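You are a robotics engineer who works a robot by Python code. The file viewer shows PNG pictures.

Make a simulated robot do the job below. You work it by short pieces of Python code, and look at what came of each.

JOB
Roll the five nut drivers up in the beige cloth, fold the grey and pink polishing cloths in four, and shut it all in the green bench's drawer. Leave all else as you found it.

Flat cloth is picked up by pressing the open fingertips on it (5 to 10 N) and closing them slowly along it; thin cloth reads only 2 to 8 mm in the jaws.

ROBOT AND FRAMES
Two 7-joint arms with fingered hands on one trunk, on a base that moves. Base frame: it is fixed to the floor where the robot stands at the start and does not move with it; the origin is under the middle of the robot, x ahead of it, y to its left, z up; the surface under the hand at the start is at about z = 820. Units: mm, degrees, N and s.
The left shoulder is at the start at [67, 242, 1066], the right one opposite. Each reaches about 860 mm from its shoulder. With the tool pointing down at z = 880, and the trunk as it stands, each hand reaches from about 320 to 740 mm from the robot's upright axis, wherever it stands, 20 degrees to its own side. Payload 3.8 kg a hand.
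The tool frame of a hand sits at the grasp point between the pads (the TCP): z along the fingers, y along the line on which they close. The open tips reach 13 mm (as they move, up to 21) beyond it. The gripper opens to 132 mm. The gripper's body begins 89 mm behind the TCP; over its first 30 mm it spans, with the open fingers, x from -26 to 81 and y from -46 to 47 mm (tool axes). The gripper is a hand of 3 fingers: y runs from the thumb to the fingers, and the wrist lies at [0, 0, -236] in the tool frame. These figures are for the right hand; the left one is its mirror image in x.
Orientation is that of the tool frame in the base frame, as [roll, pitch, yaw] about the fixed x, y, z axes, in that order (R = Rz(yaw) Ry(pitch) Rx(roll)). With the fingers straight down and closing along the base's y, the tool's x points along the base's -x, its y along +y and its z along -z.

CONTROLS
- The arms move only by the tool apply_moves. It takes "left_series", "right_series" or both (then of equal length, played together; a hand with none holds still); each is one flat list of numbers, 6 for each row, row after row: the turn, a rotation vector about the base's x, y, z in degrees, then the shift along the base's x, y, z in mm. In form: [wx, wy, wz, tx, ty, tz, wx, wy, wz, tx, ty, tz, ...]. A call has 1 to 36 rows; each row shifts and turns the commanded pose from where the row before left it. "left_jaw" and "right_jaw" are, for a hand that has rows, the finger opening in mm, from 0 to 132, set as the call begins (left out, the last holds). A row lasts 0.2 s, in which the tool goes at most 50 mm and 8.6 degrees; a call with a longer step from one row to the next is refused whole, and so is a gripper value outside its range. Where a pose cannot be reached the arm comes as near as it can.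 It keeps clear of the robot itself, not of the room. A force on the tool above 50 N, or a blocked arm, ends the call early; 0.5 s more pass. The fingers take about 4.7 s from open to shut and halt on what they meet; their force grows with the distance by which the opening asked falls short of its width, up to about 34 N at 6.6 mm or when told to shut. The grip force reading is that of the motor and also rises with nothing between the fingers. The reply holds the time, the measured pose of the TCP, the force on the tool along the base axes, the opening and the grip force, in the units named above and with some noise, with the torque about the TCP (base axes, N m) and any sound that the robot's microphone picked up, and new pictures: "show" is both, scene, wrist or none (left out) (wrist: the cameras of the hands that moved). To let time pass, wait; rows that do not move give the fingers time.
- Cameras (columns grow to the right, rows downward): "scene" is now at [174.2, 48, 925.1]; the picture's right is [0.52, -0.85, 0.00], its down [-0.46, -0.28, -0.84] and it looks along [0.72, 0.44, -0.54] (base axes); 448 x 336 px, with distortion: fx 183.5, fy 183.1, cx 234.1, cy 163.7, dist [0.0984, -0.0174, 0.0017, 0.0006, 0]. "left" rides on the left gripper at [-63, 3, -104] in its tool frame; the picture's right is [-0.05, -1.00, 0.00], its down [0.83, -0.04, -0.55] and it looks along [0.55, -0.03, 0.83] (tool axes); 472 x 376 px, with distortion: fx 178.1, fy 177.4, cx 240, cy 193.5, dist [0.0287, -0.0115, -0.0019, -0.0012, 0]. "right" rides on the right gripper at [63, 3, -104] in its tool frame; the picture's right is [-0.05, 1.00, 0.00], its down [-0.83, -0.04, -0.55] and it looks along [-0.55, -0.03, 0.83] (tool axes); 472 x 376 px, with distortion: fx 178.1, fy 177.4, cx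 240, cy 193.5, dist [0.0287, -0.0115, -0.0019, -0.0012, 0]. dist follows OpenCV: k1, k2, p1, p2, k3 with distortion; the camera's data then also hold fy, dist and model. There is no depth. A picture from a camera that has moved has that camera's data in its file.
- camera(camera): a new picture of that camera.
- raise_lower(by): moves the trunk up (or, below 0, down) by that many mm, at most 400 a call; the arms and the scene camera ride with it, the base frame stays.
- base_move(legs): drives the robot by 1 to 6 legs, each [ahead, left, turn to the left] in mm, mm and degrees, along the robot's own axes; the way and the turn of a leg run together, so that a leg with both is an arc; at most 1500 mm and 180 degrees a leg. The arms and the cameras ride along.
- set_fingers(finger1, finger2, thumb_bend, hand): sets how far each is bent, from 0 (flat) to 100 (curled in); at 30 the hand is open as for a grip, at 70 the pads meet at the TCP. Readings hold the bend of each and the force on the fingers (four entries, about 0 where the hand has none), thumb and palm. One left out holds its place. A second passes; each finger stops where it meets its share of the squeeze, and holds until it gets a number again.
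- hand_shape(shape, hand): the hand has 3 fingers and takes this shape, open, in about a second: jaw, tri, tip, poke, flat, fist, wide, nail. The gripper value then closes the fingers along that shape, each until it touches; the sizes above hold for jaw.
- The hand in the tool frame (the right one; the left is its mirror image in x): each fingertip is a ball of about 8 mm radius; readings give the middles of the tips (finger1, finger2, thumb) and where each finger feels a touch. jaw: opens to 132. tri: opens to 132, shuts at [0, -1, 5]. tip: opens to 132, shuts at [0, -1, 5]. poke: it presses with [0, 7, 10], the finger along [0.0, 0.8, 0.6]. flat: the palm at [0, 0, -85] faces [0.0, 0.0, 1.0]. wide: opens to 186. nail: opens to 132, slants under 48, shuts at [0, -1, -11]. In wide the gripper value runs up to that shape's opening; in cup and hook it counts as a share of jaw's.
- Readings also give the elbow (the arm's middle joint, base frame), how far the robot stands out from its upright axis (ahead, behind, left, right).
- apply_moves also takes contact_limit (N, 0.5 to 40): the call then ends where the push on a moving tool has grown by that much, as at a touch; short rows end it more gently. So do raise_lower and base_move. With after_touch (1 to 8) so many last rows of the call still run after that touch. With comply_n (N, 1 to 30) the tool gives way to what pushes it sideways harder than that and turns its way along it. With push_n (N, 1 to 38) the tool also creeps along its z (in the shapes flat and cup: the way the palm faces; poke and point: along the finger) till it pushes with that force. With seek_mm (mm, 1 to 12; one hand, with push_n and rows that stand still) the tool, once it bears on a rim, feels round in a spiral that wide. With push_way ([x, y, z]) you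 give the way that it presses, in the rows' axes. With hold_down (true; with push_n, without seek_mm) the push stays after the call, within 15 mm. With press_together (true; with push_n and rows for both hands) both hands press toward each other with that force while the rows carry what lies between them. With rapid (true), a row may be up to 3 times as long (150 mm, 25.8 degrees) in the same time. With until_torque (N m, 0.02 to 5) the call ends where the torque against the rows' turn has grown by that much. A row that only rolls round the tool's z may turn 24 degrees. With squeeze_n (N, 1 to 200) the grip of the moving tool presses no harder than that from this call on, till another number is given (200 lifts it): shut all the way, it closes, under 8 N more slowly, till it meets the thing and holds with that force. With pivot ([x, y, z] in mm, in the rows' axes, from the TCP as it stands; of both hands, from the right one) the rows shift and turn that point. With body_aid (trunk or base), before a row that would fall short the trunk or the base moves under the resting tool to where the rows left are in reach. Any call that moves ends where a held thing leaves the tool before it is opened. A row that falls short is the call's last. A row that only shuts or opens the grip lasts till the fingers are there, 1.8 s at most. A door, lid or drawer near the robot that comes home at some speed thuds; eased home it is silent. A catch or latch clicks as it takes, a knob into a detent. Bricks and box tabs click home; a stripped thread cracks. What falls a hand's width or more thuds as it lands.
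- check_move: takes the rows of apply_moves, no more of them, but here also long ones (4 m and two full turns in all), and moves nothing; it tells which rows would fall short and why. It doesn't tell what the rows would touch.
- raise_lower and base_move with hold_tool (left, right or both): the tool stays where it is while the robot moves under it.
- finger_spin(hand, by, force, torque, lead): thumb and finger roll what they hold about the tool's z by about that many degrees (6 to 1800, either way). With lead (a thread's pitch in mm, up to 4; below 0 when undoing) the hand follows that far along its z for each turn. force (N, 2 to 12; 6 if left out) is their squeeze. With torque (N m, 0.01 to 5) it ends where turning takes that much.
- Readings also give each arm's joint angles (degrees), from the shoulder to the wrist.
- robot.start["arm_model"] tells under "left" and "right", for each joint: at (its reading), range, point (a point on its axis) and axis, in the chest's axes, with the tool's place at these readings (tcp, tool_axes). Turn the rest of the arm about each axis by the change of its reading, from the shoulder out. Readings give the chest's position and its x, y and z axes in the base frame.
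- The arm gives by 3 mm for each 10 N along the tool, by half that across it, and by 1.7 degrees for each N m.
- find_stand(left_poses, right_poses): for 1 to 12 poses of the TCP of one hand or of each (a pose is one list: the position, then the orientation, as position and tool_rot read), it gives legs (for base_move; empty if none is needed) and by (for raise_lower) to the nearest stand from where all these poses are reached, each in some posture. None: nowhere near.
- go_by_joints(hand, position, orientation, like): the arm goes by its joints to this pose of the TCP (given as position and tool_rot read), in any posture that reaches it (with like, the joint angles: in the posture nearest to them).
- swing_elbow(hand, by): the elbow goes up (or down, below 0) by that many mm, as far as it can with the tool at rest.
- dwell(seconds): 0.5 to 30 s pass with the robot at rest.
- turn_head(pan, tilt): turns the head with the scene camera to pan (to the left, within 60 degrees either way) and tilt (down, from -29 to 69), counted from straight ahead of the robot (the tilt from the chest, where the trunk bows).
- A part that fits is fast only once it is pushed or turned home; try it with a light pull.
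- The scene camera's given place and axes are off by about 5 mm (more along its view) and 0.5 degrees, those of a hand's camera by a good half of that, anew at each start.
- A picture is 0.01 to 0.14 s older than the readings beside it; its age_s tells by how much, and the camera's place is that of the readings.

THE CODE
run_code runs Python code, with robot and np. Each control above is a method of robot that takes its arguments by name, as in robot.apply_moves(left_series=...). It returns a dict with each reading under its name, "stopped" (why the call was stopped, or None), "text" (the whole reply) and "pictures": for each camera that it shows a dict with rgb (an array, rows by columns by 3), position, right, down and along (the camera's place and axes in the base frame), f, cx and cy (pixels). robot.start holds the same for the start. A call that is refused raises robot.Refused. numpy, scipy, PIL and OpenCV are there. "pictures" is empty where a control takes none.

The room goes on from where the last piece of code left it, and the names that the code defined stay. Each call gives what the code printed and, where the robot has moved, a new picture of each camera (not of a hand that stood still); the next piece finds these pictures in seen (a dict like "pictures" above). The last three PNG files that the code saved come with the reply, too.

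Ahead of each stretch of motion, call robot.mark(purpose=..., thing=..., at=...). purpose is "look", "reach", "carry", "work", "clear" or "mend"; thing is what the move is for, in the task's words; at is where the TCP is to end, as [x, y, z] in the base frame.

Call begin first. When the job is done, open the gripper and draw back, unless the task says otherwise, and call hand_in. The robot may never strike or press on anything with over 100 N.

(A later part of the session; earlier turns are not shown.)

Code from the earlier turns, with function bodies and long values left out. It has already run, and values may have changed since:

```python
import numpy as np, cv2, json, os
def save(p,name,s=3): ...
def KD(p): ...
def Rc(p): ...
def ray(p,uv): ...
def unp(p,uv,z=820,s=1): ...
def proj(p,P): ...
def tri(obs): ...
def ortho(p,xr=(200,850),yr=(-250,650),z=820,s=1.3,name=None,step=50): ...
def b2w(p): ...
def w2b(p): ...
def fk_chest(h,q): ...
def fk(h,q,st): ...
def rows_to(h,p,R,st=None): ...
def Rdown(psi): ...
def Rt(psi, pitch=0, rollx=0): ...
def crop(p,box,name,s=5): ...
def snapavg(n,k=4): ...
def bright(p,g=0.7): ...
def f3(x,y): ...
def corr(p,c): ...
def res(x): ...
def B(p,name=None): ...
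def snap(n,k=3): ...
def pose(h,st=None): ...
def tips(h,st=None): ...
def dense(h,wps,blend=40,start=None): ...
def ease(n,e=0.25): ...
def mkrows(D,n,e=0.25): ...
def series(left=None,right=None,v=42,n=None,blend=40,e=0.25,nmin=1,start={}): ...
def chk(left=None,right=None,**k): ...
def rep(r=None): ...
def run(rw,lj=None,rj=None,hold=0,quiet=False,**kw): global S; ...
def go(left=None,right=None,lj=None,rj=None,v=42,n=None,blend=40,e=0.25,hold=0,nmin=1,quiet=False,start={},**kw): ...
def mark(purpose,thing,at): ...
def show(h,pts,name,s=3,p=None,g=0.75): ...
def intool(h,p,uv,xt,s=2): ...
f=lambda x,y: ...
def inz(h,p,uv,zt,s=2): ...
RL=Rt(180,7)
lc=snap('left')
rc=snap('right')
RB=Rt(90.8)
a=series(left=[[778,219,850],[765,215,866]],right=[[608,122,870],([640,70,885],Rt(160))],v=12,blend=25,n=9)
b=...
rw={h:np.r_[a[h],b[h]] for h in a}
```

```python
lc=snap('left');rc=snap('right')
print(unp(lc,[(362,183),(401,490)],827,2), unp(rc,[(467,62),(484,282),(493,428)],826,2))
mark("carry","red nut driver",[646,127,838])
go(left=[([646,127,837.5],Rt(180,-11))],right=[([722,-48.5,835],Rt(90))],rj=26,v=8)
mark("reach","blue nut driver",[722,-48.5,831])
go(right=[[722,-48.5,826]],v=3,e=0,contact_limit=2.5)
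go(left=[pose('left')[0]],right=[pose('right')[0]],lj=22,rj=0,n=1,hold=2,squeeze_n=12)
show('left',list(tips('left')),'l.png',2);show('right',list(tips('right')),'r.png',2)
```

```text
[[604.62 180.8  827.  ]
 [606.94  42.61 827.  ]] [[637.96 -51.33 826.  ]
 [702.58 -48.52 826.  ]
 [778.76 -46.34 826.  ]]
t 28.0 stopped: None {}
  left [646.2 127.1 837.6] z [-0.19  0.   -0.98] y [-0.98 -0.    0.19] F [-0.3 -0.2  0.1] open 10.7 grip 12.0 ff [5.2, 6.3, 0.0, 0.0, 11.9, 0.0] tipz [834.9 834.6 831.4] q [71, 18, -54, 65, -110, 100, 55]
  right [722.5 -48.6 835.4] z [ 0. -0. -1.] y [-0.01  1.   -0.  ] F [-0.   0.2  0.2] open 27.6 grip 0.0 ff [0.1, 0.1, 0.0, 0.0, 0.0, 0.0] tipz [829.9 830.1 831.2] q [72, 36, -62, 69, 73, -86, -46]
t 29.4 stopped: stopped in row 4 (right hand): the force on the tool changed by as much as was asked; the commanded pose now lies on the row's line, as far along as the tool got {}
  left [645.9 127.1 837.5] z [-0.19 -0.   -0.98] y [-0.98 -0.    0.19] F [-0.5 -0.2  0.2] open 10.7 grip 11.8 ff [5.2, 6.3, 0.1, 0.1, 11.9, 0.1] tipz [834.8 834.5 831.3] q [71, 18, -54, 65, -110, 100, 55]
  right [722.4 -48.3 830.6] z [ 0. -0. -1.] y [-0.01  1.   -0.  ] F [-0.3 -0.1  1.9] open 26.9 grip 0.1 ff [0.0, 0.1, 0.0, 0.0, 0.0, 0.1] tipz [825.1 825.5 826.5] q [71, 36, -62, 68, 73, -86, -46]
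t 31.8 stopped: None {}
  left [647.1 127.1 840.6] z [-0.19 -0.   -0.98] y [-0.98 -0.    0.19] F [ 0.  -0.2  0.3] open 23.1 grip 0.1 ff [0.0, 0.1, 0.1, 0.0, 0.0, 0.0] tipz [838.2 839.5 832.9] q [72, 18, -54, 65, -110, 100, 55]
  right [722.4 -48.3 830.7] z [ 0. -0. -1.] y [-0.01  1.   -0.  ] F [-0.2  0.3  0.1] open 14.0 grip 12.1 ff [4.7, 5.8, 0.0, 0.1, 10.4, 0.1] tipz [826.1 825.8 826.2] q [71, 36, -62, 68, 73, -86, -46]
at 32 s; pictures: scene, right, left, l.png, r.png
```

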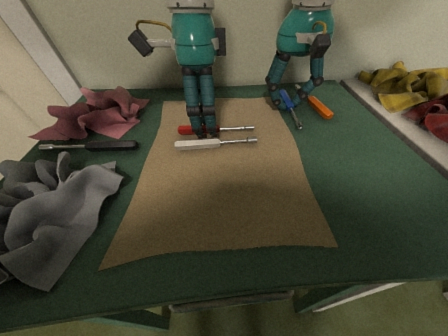

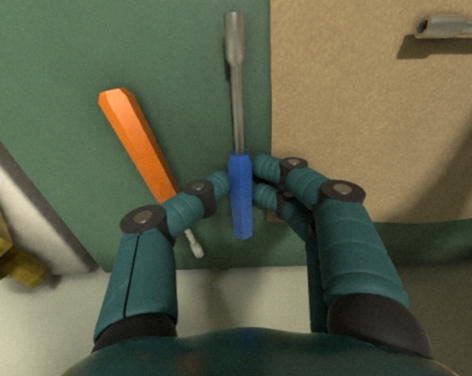

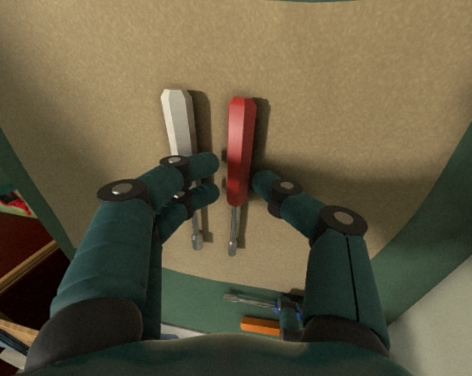

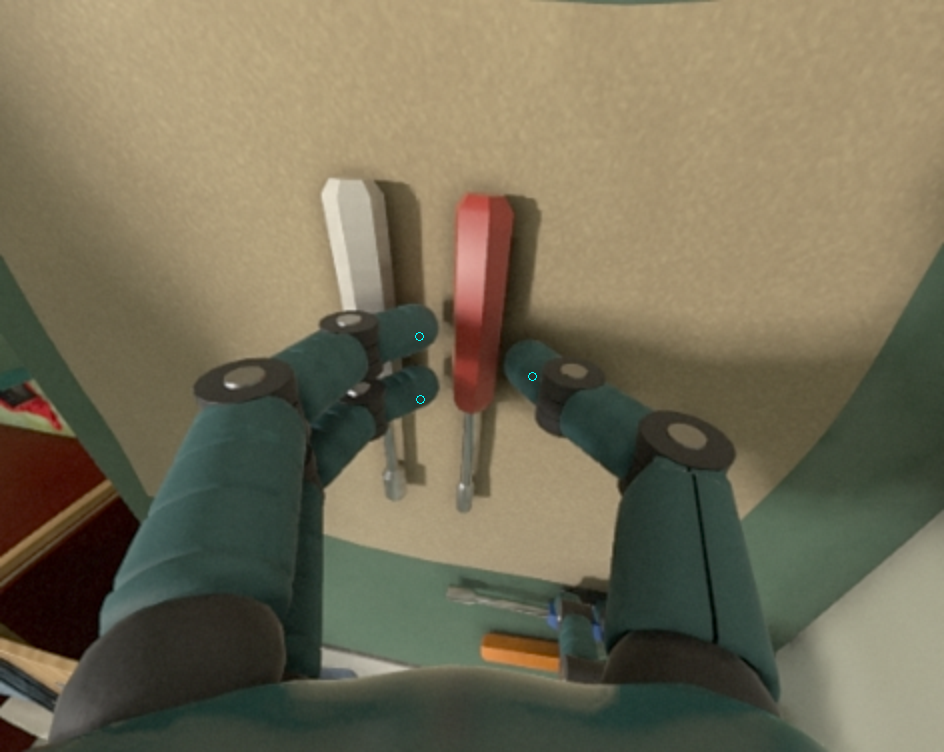

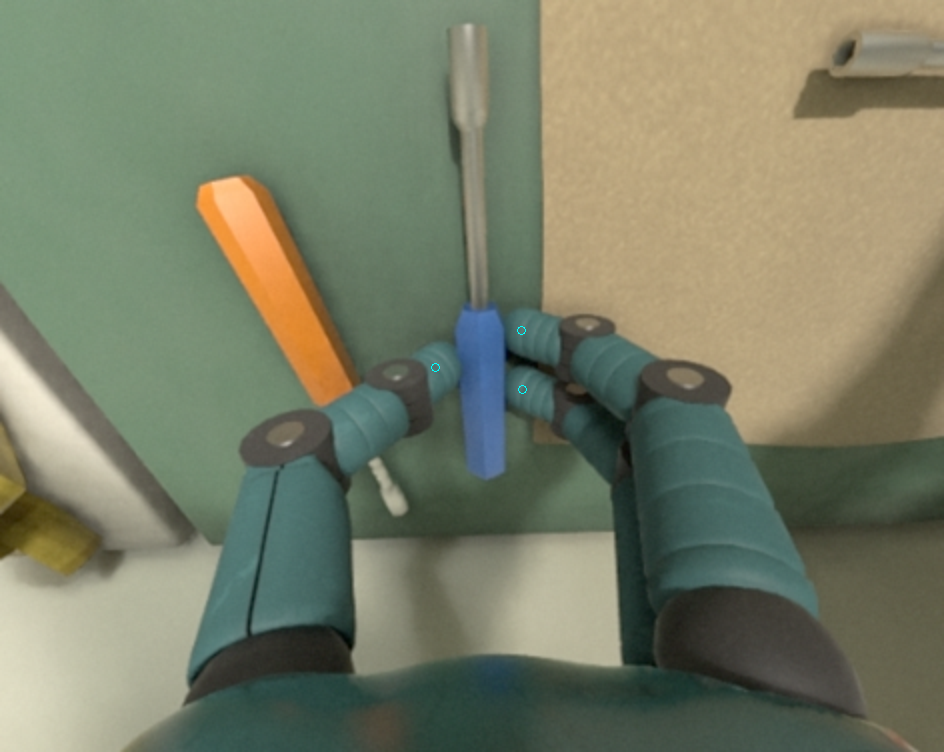

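```python
lc=snap('left');rc=snap('right')
print([inz('right',rc,uv,5).round(1) for uv in[(468,28),(479,308),(486,474)]])
print(unp(lc,[(350,183),(395,495),(486,197),(464,507)],827,2))
print(unp(rc,[(226,185),(398,512)],826,2))
mark("carry","blue nut driver",[626,125,849])
go(left=[[646,129,872],([635,200,892],Rt(178,-3)),([618,290,885],Rt(177)),[616,299,870]],right=[[720,-46,862],([690,0,880],Rt(125)),([635,110,876],Rt(175)),([626.5,125,866],Rt(180)),[626.5,125,853]],lj=28,v=32,blend=30)
show('left',list(tips('left'))+[[618,319,826],[614,241,826],[622,388,826]],'l.png',2);show('right',list(tips('right')),'r.png',2)
```

```text
[array([85. ,  0.7,  5. ]), array([20.7, -0.3,  5. ]), array([-56.9,  -1.2,   5. ])]
[[604.1  180.71 827.  ]
 [606.65  40.87 827.  ]
 [645.28 180.26 827.  ]
 [643.08  41.83 827.  ]]
[[ 664.81 -114.42  826.  ]
 [ 803.93  -92.72  826.  ]]
t 36.0 stopped: None {}
  left [616.3 298.9 869.8] z [ 0.    0.01 -1.  ] y [-1.    0.05 -0.  ] F [-0.1  0.1  0.5] open 29.1 grip 0.1 ff [0.0, 0.0, 0.0, 0.0, 0.1, 0.0] tipz [865.4 865.  865.3] q [60, 51, -52, 103, -108, 96, 56]
  right [626.  125.2 852.7] z [-0. -0. -1.] y [-1.  0.  0.] F [-0.2 -0.2  0. ] open 14.0 grip 11.9 ff [4.8, 5.4, 0.0, 0.0, 10.3, 0.0] tipz [848.2 847.8 848.1] q [79, 22, -70, 81, 75, -88, -108]
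at 36 s; pictures: scene, right, left, l.png, r.png
```

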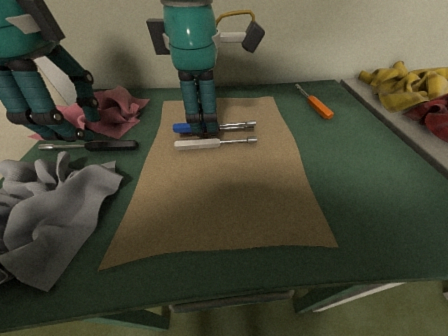

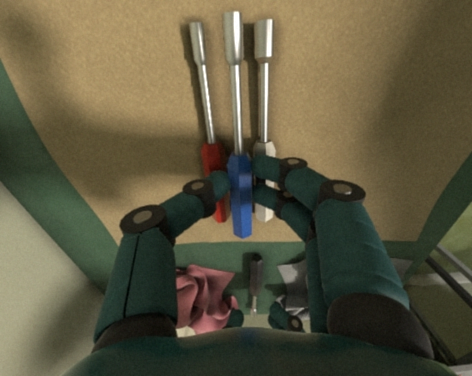

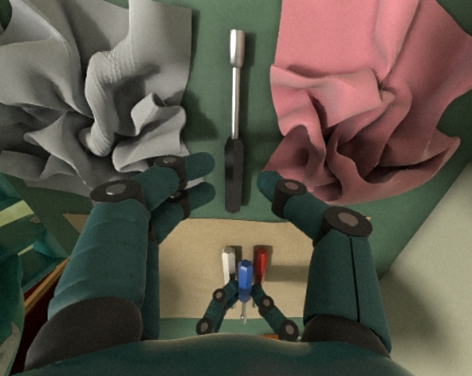

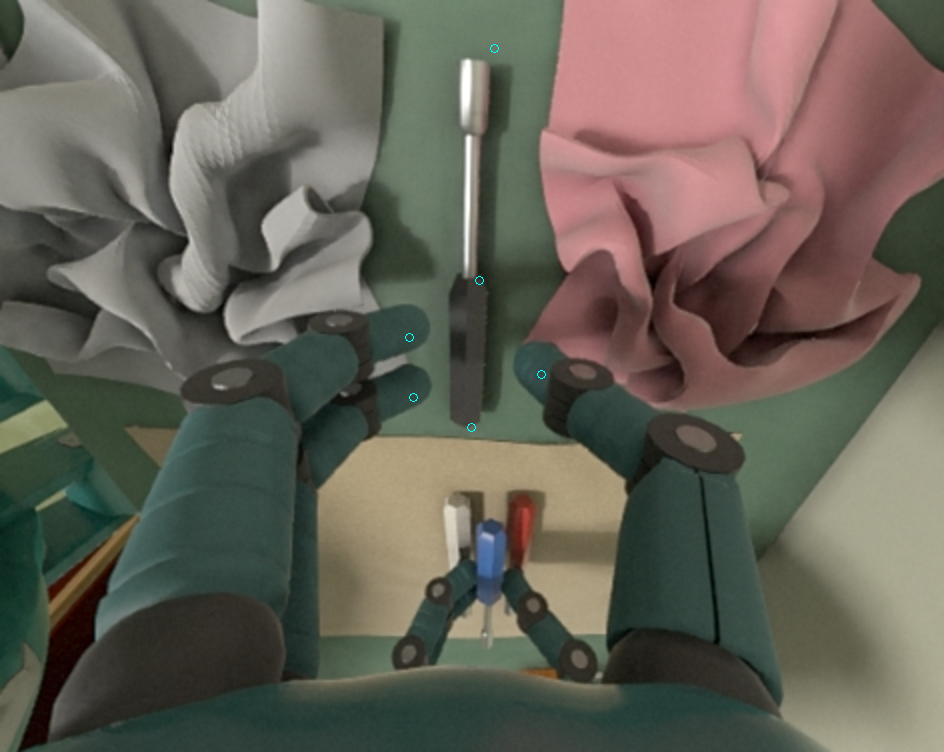

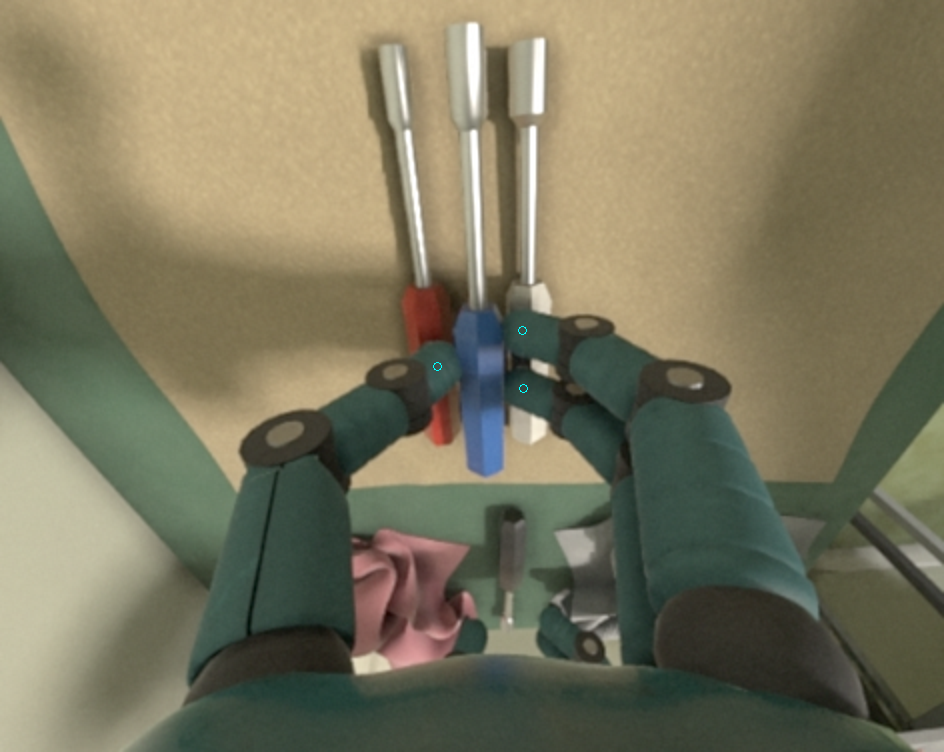

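```python
lc=snap('left')
pb=unp(lc,[(474,62),(468,276),(465,422)],827,2);print(pb)
ax=pb[0]-pb[2];psi=np.degrees(np.arctan2(ax[1],ax[0]))+90
g=pb[1]-ax/np.linalg.norm(ax)*21;print(psi,g)
mark("carry","blue nut driver",[626,125,848])
go(left=[([g[0],g[1],837],Rt(psi))],right=[[626,125,847.5]],lj=26,v=10)
mark("reach","black nut driver",[g[0],g[1],832])
go(left=[[g[0],g[1],826]],v=3,e=0,contact_limit=2.5)
go(left=[pose('left')[0]],right=[pose('right')[0]],lj=0,rj=26,n=1,hold=2,squeeze_n=12)
show('left',list(tips('left')),'l.png',2);show('right',list(tips('right')),'r.png',2)
```

```text
[[616.   384.77 827.  ]
 [613.18 321.23 827.  ]
 [610.55 245.63 827.  ]]
177.75978411503814 [612.36 300.25 827.  ]
t 37.4 stopped: None {}
  left [611.2 300.1 836.6] z [ 0. -0. -1.] y [-1.    0.04 -0.  ] F [ 0.3 -0.1  0.5] open 25.6 grip 0.1 ff [0.0, 0.0, 0.1, 0.1, 0.0, 0.0] tipz [831.5 831.4 832.4] q [57, 50, -53, 102, -111, 92, 55]
  right [625.7 125.2 848.8] z [-0. -0. -1.] y [-1.  0.  0.] F [-0.8 -0.5  2.6] open 14.0 grip 12.1 ff [4.9, 5.6, 0.0, 0.0, 13.4, 0.0] tipz [844.3 843.9 844.2] q [79, 22, -70, 80, 74, -88, -108]
t 38.6 stopped: stopped in row 4 (left hand): the force on the tool changed by as much as was asked; the commanded pose now lies on the row's line, as far along as the tool got {}
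  left [612.  299.5 832.9] z [ 0. -0. -1.] y [-1.    0.04 -0.  ] F [0.3 0.3 0.8] open 25.7 grip 0.0 ff [0.5, 0.0, 0.0, 0.0, 0.0, 0.1] tipz [827.8 827.7 828.7] q [57, 50, -53, 102, -112, 92, 55]
  right [625.  125.1 849.8] z [-0. -0. -1.] y [-1.  0.  0.] F [-0.6 -0.3  2.3] open 14.0 grip 11.8 ff [5.0, 5.6, 0.1, 0.0, 13.1, 0.0] tipz [845.3 844.9 845.2] q [79, 22, -70, 81, 74, -88, -107]
t 40.9 stopped: None {}
  left [612.1 300.5 833.2] z [-0.01 -0.   -1.  ] y [-1.    0.04  0.01] F [0.4 0.1 2.2] open 10.8 grip 11.9 ff [6.5, 6.2, 0.1, 0.0, 13.6, 0.0] tipz [827.4 828.7 828.1] q [57, 50, -53, 102, -111, 92, 55]
  right [625.3 125.  849.6] z [-0. -0. -1.] y [-1.  0.  0.] F [-0.1 -0.2  1.4] open 27.4 grip 0.0 ff [0.0, 0.1, 0.0, 0.0, 1.1, 0.0] tipz [844.5 845.  845.8] q [79, 22, -70, 81, 74, -88, -108]
at 41 s; pictures: scene, right, left, l.png, r.png
```

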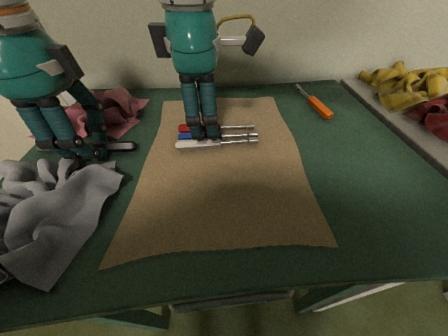

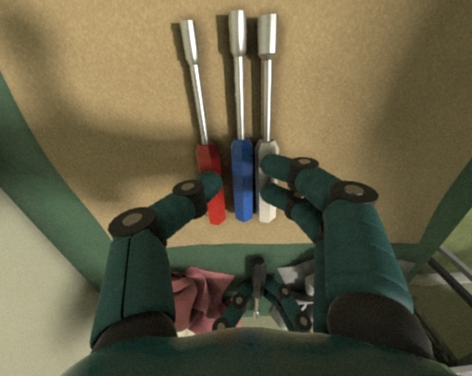

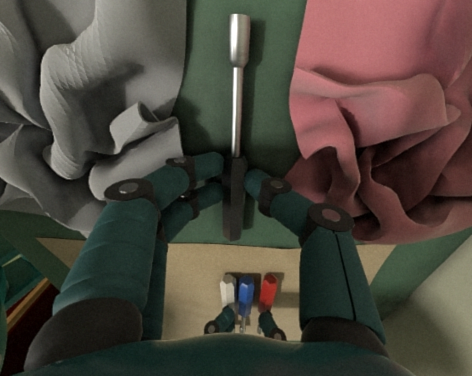

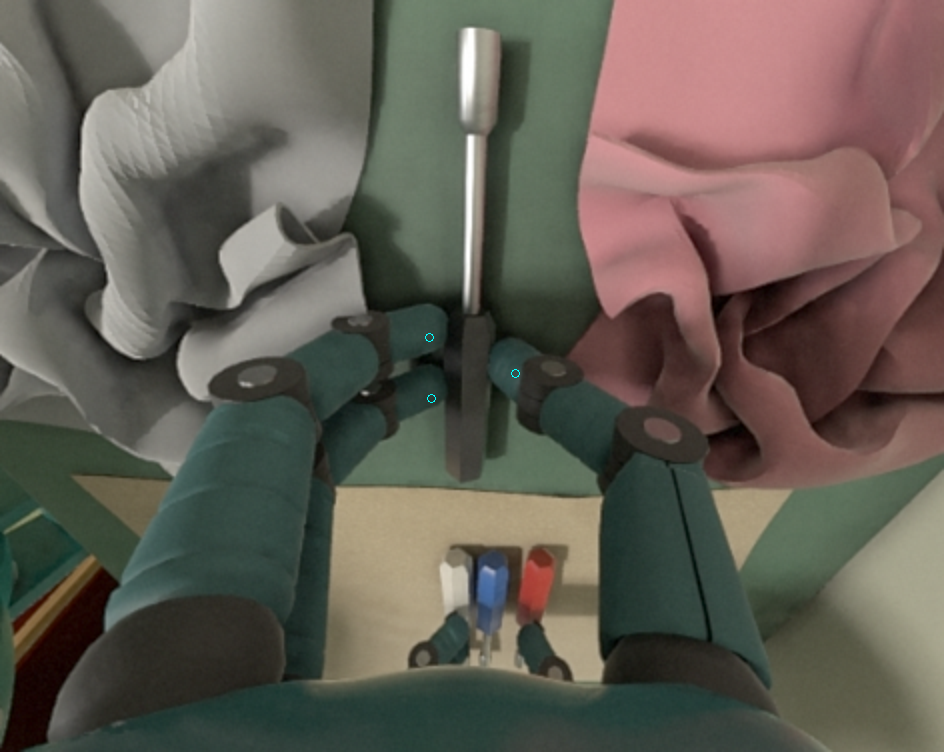

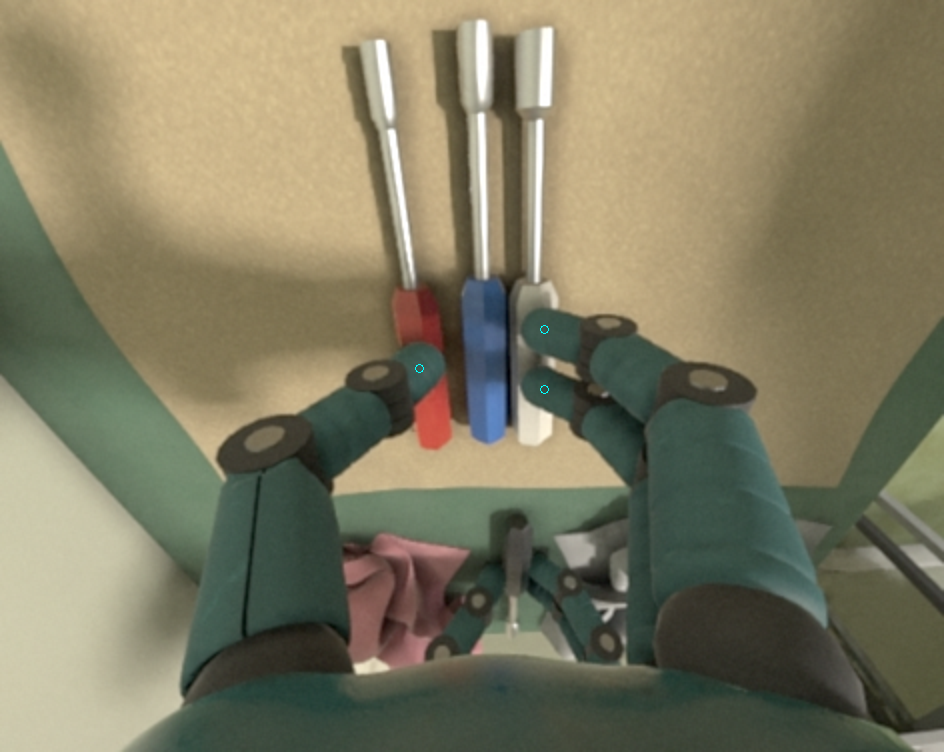

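```python
lc=snap('left');rc=snap('right')
print([inz('left',lc,uv,6).round(1) for uv in[(480,30),(472,314),(463,477)]])
print(unp(rc,[(375,43),(435,445),(474,22),(488,440),(535,30),(535,442)],827,2))
mark("carry","black nut driver",[614,78,845])
RO=Rt(98.9)
go(left=[[612,299,880],([612,215,880],Rt(179)),([614,90,872],Rt(180)),[614,78,862],[614,78,849]],right=[[626,120,880],([690,-20,885],Rt(130)),([719,-100,872],RO),[721,-105.6,855]],rj=28,v=30,blend=30)
show('left',list(tips('left')),'l.png',2);show('right',list(tips('right'))+[[721,-105.6,826]],'r.png',2)
```

```text
[array([-85.4,   2.7,   6. ]), array([-20.9,   1.8,   6. ]), array([54.7,  2.5,  6. ])]
[[649.88  38.04 827.  ]
 [651.76 179.48 827.  ]
 [623.88  35.4  827.  ]
 [625.99 177.57 827.  ]
 [608.33  37.64 827.  ]
 [603.42 179.99 827.  ]]
t 45.2 stopped: None {}
  left [614.   77.2 848.5] z [ 0. -0. -1.] y [-1.    0.01 -0.  ] F [ 0.1 -0.2  0.3] open 10.7 grip 11.9 ff [6.4, 6.1, 0.1, 0.0, 12.4, 0.0] tipz [842.7 843.9 843.5] q [72, 18, -61, 82, -115, 96, 72]
  right [ 721.5 -104.7  854.6] z [-0.  0. -1.] y [-0.16  0.99  0.  ] F [-0.2 -0.2  0. ] open 27.9 grip 0.0 ff [0.1, 0.0, 0.1, 0.0, 0.0, 0.0] tipz [850.1 849.2 850.8] q [70, 44, -60, 73, 76, -87, -59]
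at 45 s; pictures: scene, right, left, l.png, r.png
```

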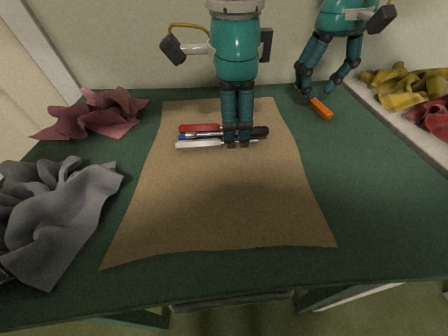

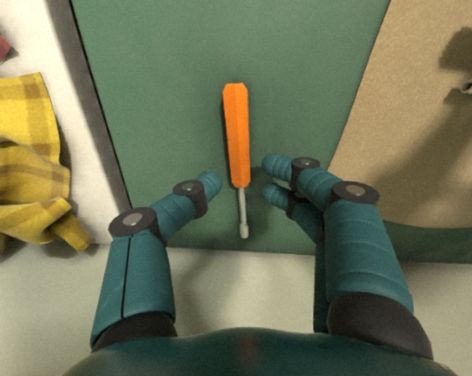

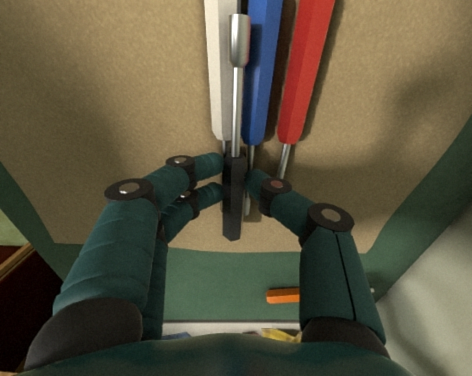

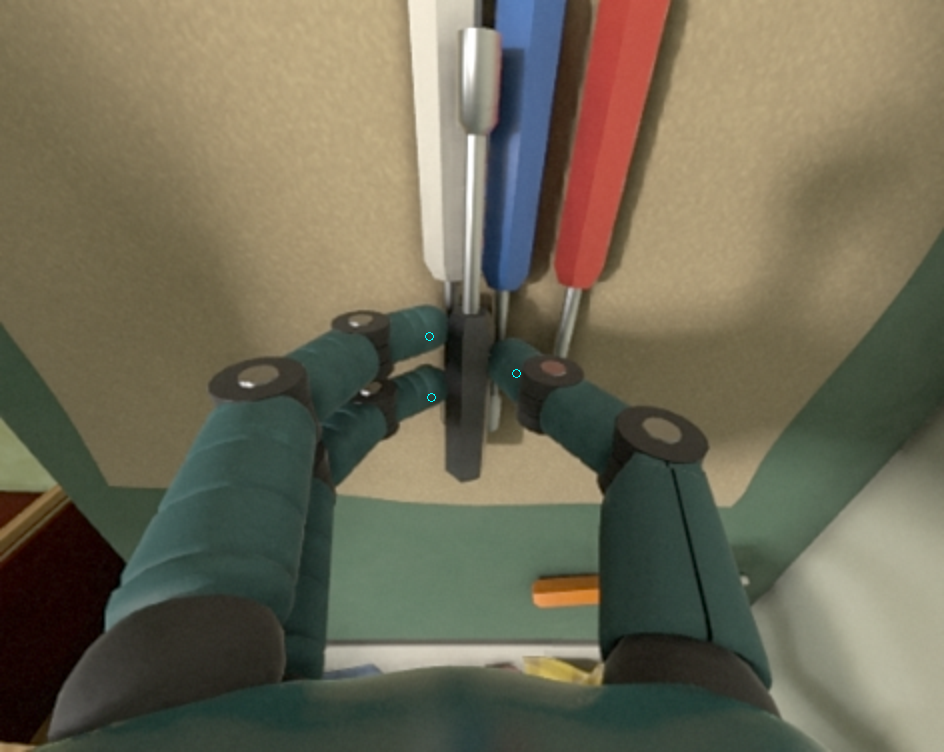

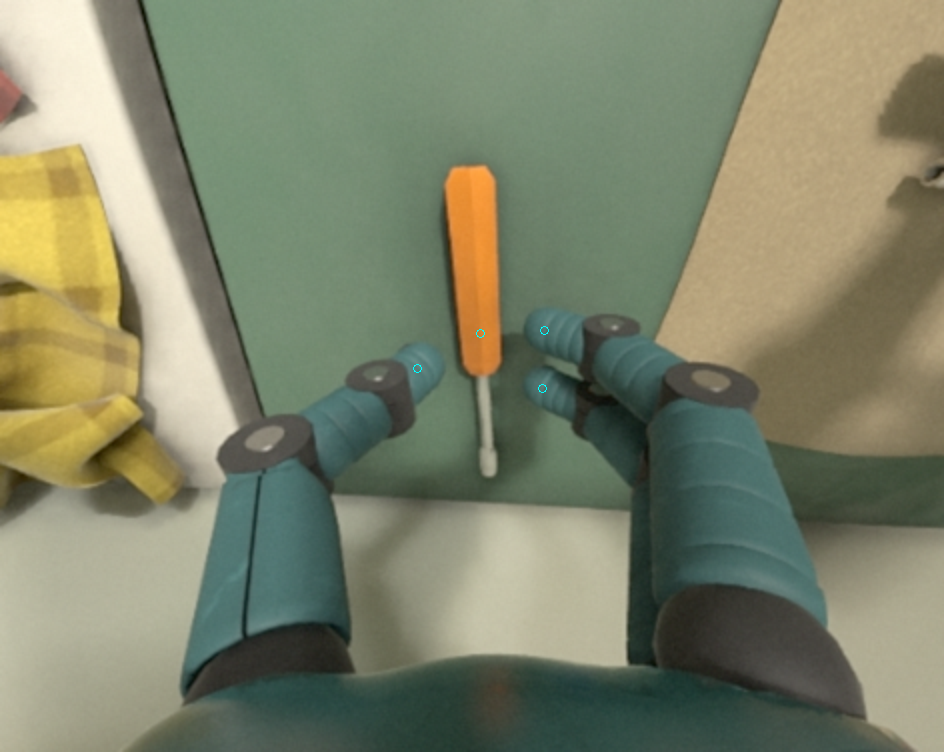

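```python
mark("carry","black nut driver",[616,78,845])
go(left=[[616.5,77.5,844.5]],right=[[720.5,-105.6,831]],v=8)
mark("reach","orange nut driver",[720.5,-105.6,831])
go(left=[pose('left')[0]],right=[pose('right')[0]],lj=22,rj=0,n=1,hold=2,squeeze_n=12)
show('left',list(tips('left')),'l.png',2);show('right',list(tips('right')),'r.png',2)
```

```text
t 46.3 stopped: None {}
  left [616.2  77.7 844.7] z [ 0. -0. -1.] y [-1.    0.01 -0.  ] F [0.2 0.3 0.2] open 10.7 grip 11.6 ff [6.6, 6.0, 0.0, 0.0, 12.4, 0.0] tipz [838.9 840.1 839.7] q [72, 18, -62, 81, -115, 95, 71]
  right [ 720.3 -106.   831. ] z [-0.  0. -1.] y [-0.16  0.99  0.  ] F [-0.1  0.   0.2] open 27.9 grip 0.0 ff [0.0, 0.0, 0.0, 0.1, 0.1, 0.1] tipz [826.5 825.6 827.2] q [69, 43, -60, 71, 74, -85, -60]
t 47.8 stopped: None {}
  left [616.1  77.6 844.9] z [ 0. -0. -1.] y [-1.    0.01 -0.  ] F [0.1 0.1 0.6] open 22.4 grip 0.0 ff [0.1, 0.0, 0.1, 0.1, 0.0, 0.0] tipz [839.9 839.1 841.1] q [72, 18, -61, 81, -115, 95, 71]
  right [ 720.2 -105.9  831.1] z [-0.  0. -1.] y [-0.16  0.99  0.  ] F [-0.3  0.1  0.1] open 14.0 grip 12.3 ff [4.7, 5.2, 0.1, 0.1, 9.5, 0.0] tipz [826.6 826.4 827.2] q [69, 43, -60, 71, 74, -85, -60]
at 48 s; pictures: scene, right, left, l.png, r.png
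```

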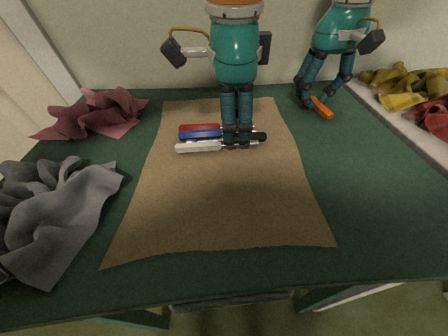

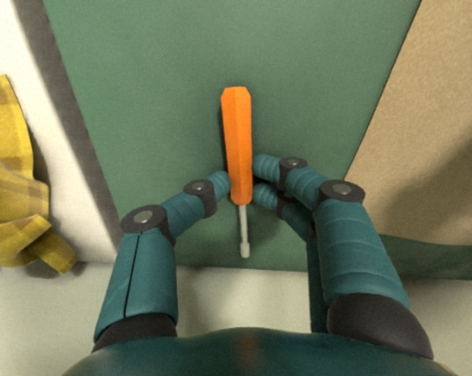

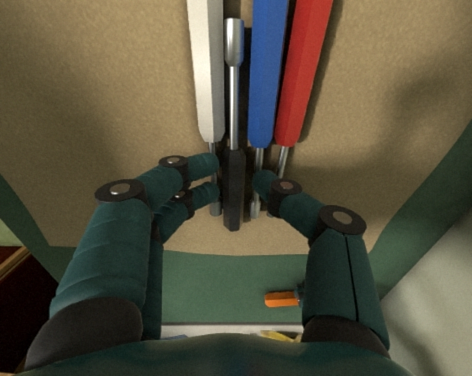

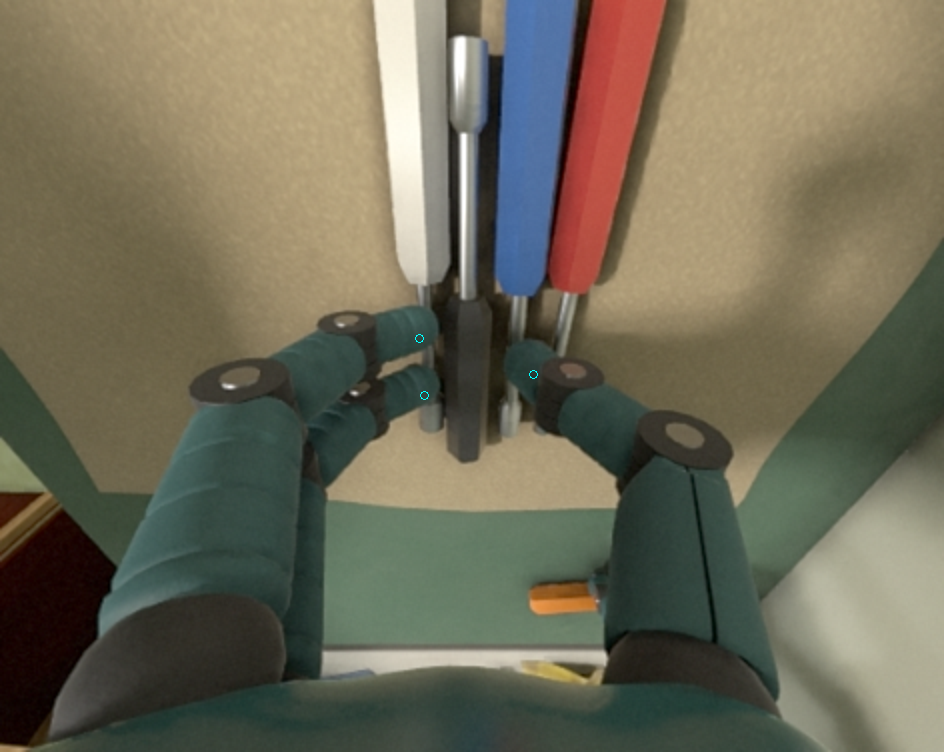

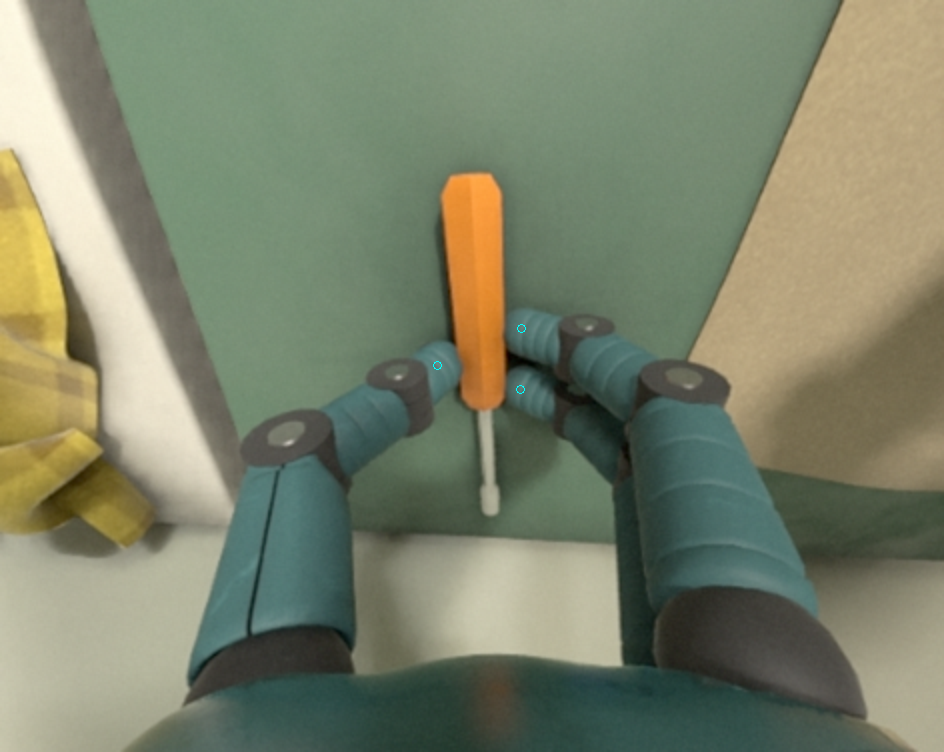

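```python
lc=snap('left');rc=snap('right')
print([inz('right',rc,uv,5).round(1) for uv in[(472,177),(484,405),(490,511)]])
print(unp(lc,[(424,280),(467,300),(521,290),(573,288),(431,428),(467,458),(510,433),(542,432)],827,2))
mark("carry","orange nut driver",[641,78,846])
go(left=[[618,82,882],[690,165,885],[744,175,862]],right=[[718,-104,862],([680,-40,880],Rt(130)),([645,60,876],Rt(176,-8)),([642,78,866],Rt(180,-10)),[642,78,852]],lj=32,v=30,blend=30)
show('left',list(tips('left')),'l.png',2);show('right',list(tips('right')),'r.png',2)
```

```text
[array([56.7, -0.2,  5. ]), array([-19. ,  -0.4,   5. ]), array([-83.5,  -0.3,   5. ])]
[[597.94 104.84 827.  ]
 [612.52  98.67 827.  ]
 [630.83 103.1  827.  ]
 [648.43 104.61 827.  ]
 [598.53  40.04 827.  ]
 [614.79  22.53 827.  ]
 [633.33  38.75 827.  ]
 [647.4   40.   827.  ]]
t 52.1 stopped: None {}
  left [744.1 174.7 861.4] z [ 0. -0. -1.] y [-1.    0.01 -0.  ] F [-0.3 -0.   0.2] open 32.1 grip 0.1 ff [0.0, 0.0, 0.0, 0.0, 0.1, 0.0] tipz [855.9 856.8 857.5] q [78, 22, -57, 54, -111, 90, 43]
  right [641.7  77.6 852.2] z [-0.17  0.   -0.99] y [-0.99  0.    0.17] F [-0.2  0.1 -0.1] open 14.0 grip 11.5 ff [4.7, 5.1, 0.0, 0.0, 9.4, 0.0] tipz [850.1 849.9 845.7] q [78, 25, -66, 71, 82, -93, -120]
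at 52 s; pictures: scene, right, left, l.png, r.png
```

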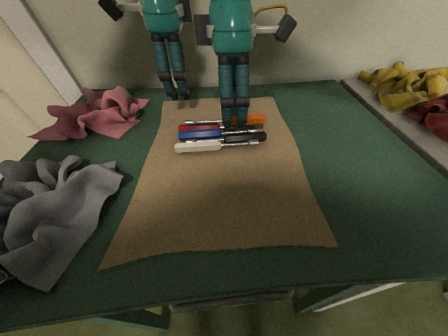

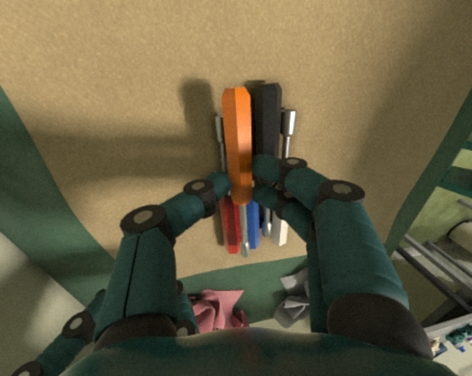

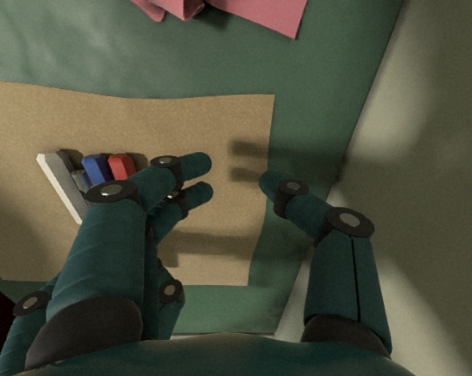

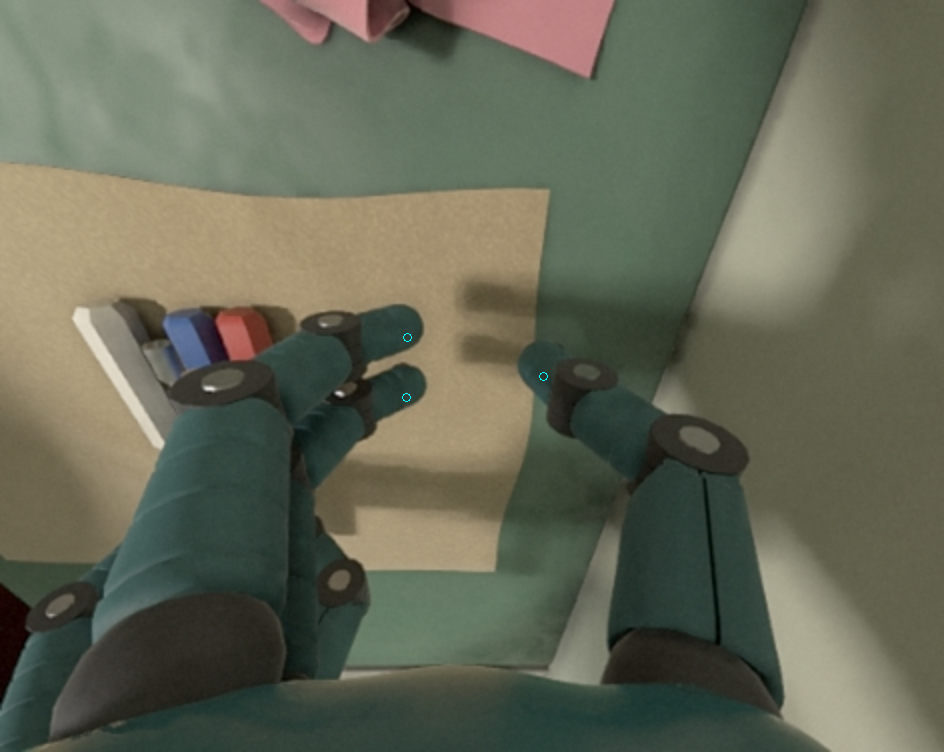

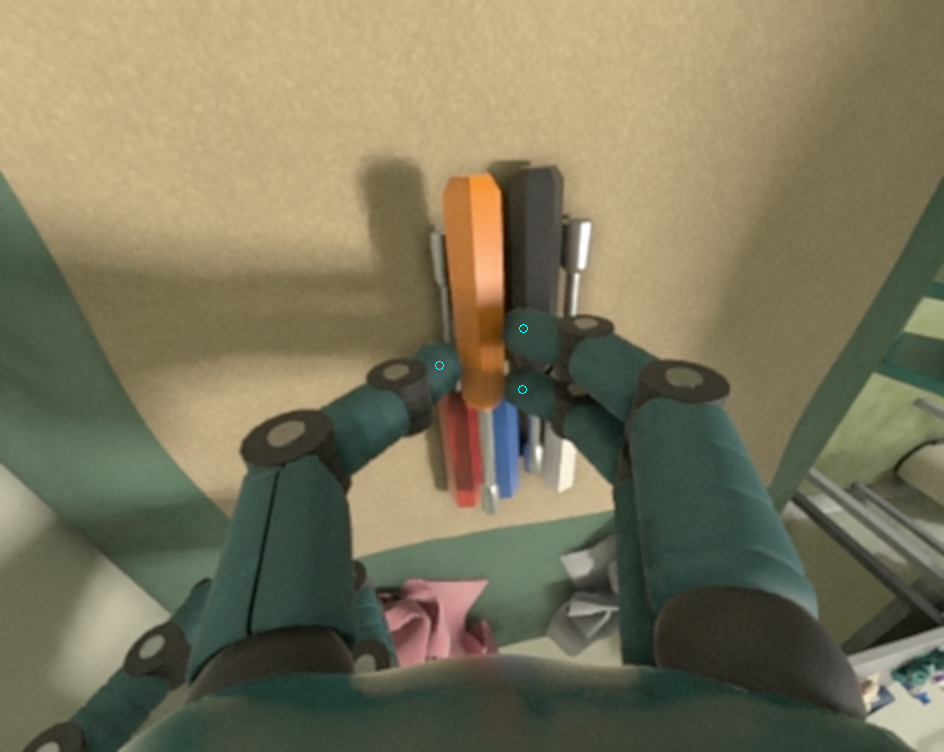

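```python
mark("carry","orange nut driver",[641,78,843])
go(right=[[642,78,841]],v=3,e=0,contact_limit=1.5)
go(right=[pose('right')[0]],rj=22,n=1,hold=1)
show('left',list(tips('left')),'l.png',2);show('right',list(tips('right')),'r.png',2)
```

```text
t 53.2 stopped: None {}
  left [743.8 175.  861.2] z [ 0. -0. -1.] y [-1.    0.01 -0.  ] F [-0.2  0.1  0.4] open 32.1 grip 0.1 ff [0.0, 0.0, 0.0, 0.1, 0.1, 0.1] tipz [855.7 856.6 857.3] q [78, 22, -57, 54, -111, 90, 43]
  right [642.   78.7 841.1] z [-0.17  0.   -0.99] y [-0.99  0.    0.17] F [-0.2 -0.  -0.1] open 14.0 grip 12.0 ff [4.8, 5.2, 0.0, 0.0, 9.7, 0.0] tipz [839.  838.8 834.6] q [77, 24, -67, 70, 81, -92, -121]
t 54.6 stopped: None {}
  left [743.8 174.9 861.2] z [ 0. -0. -1.] y [-1.    0.01 -0.  ] F [-0.4  0.1  0.1] open 32.1 grip 0.0 ff [0.0, 0.0, 0.0, 0.0, 0.0, 0.0] tipz [855.7 856.6 857.3] q [78, 22, -57, 54, -111, 90, 43]
  right [642.1  78.7 841.4] z [-0.17  0.   -0.99] y [-0.99  0.    0.17] F [-0.2  0.1  0. ] open 20.2 grip 0.0 ff [0.1, 0.0, 0.1, 0.0, 0.0, 0.0] tipz [838.6 840.1 834.3] q [77, 24, -67, 70, 81, -92, -121]
at 55 s; pictures: scene, right, l.png, r.png
```

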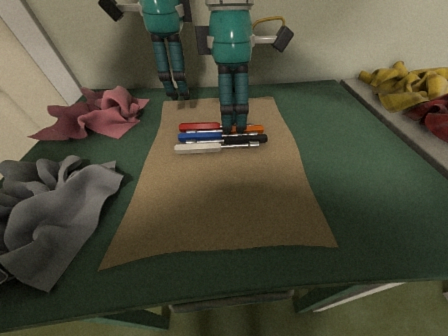

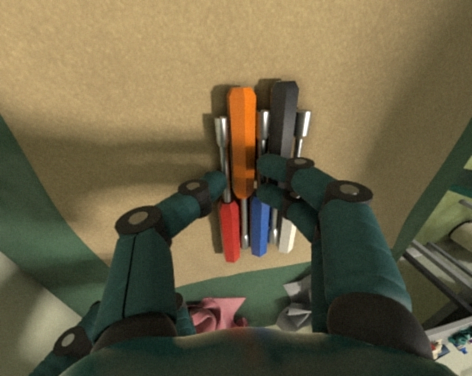

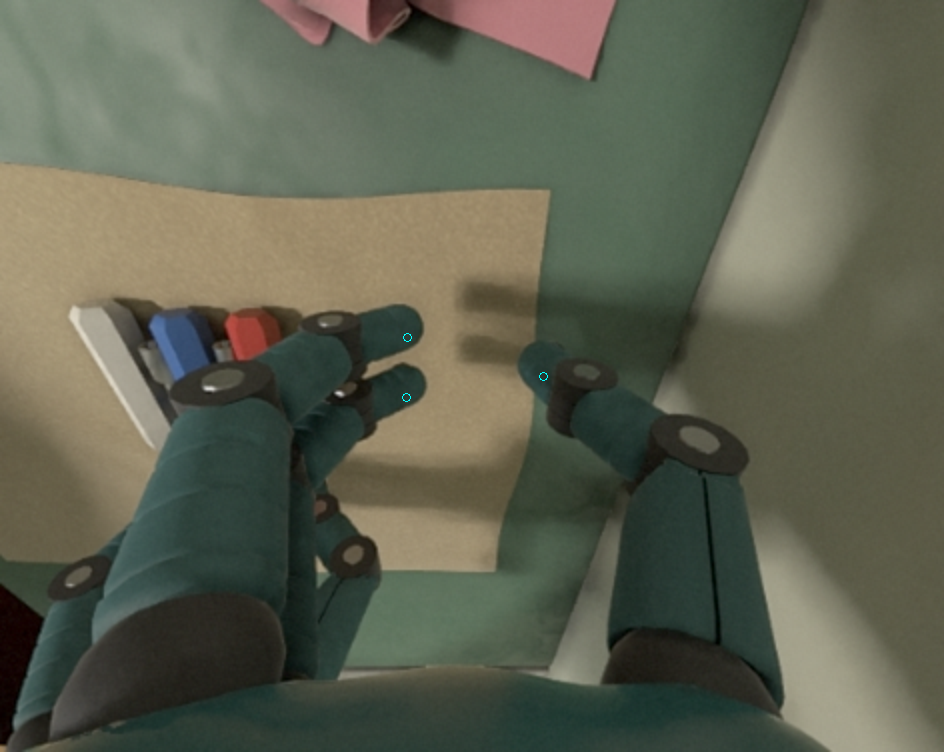

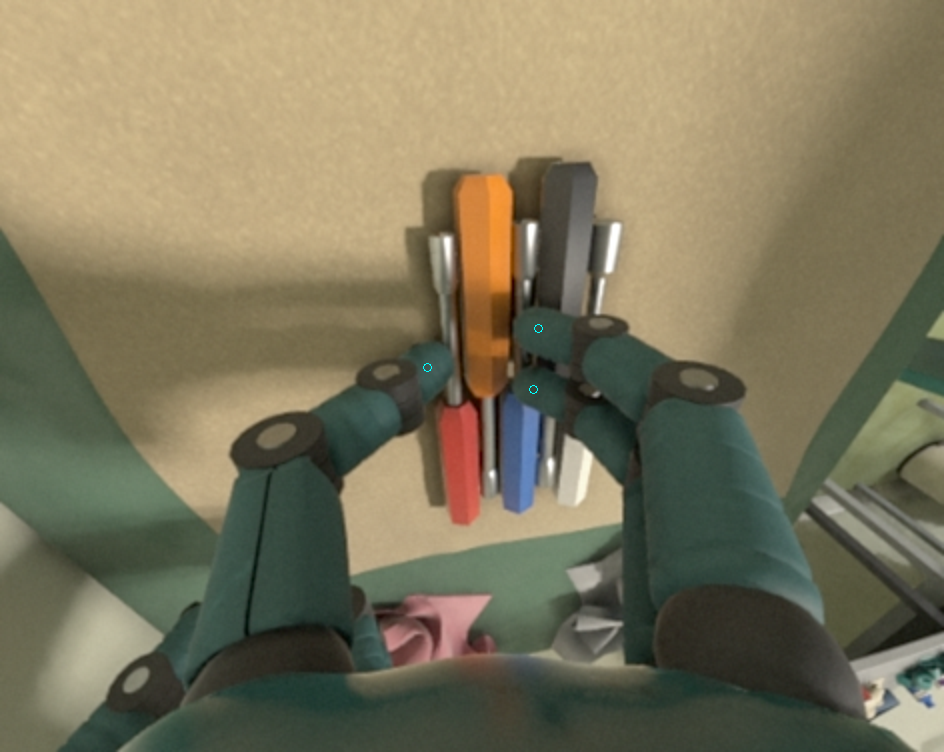

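```python
mark("reach","far edge of the beige cloth",[744,30,835])
go(right=[[643,76,872],([730,36,868],Rt(180)),[744,30,850]],left=[[743,175,850]],rj=32,v=28,blend=25)
lc=snap('left');rc=snap('right')
ortho(bright(lc),(560,820),(-60,260),z=818.5,s=3,name='o1.png',step=20)
ortho(bright(rc),(560,820),(-60,260),z=818.5,s=3,name='o2.png',step=20)
```

```text
t 56.5 stopped: None {}
  left [743.8 175.2 851. ] z [ 0. -0. -1.] y [-1.    0.01 -0.  ] F [-0.4  0.3  0.4] open 32.1 grip 0.1 ff [0.0, 0.0, 0.0, 0.0, 0.0, 0.0] tipz [845.5 846.4 847.1] q [77, 21, -58, 53, -112, 89, 43]
  right [744.1  29.4 849.9] z [ 0. -0. -1.] y [-1. -0.  0.] F [-0.4  0.2  0.1] open 30.6 grip 0.1 ff [0.1, 0.1, 0.0, 0.1, 0.0, 0.0] tipz [844.4 844.4 845.9] q [81, 24, -68, 54, 77, -84, -136]
at 56 s; pictures: scene, right, left, o1.png, o2.png
```

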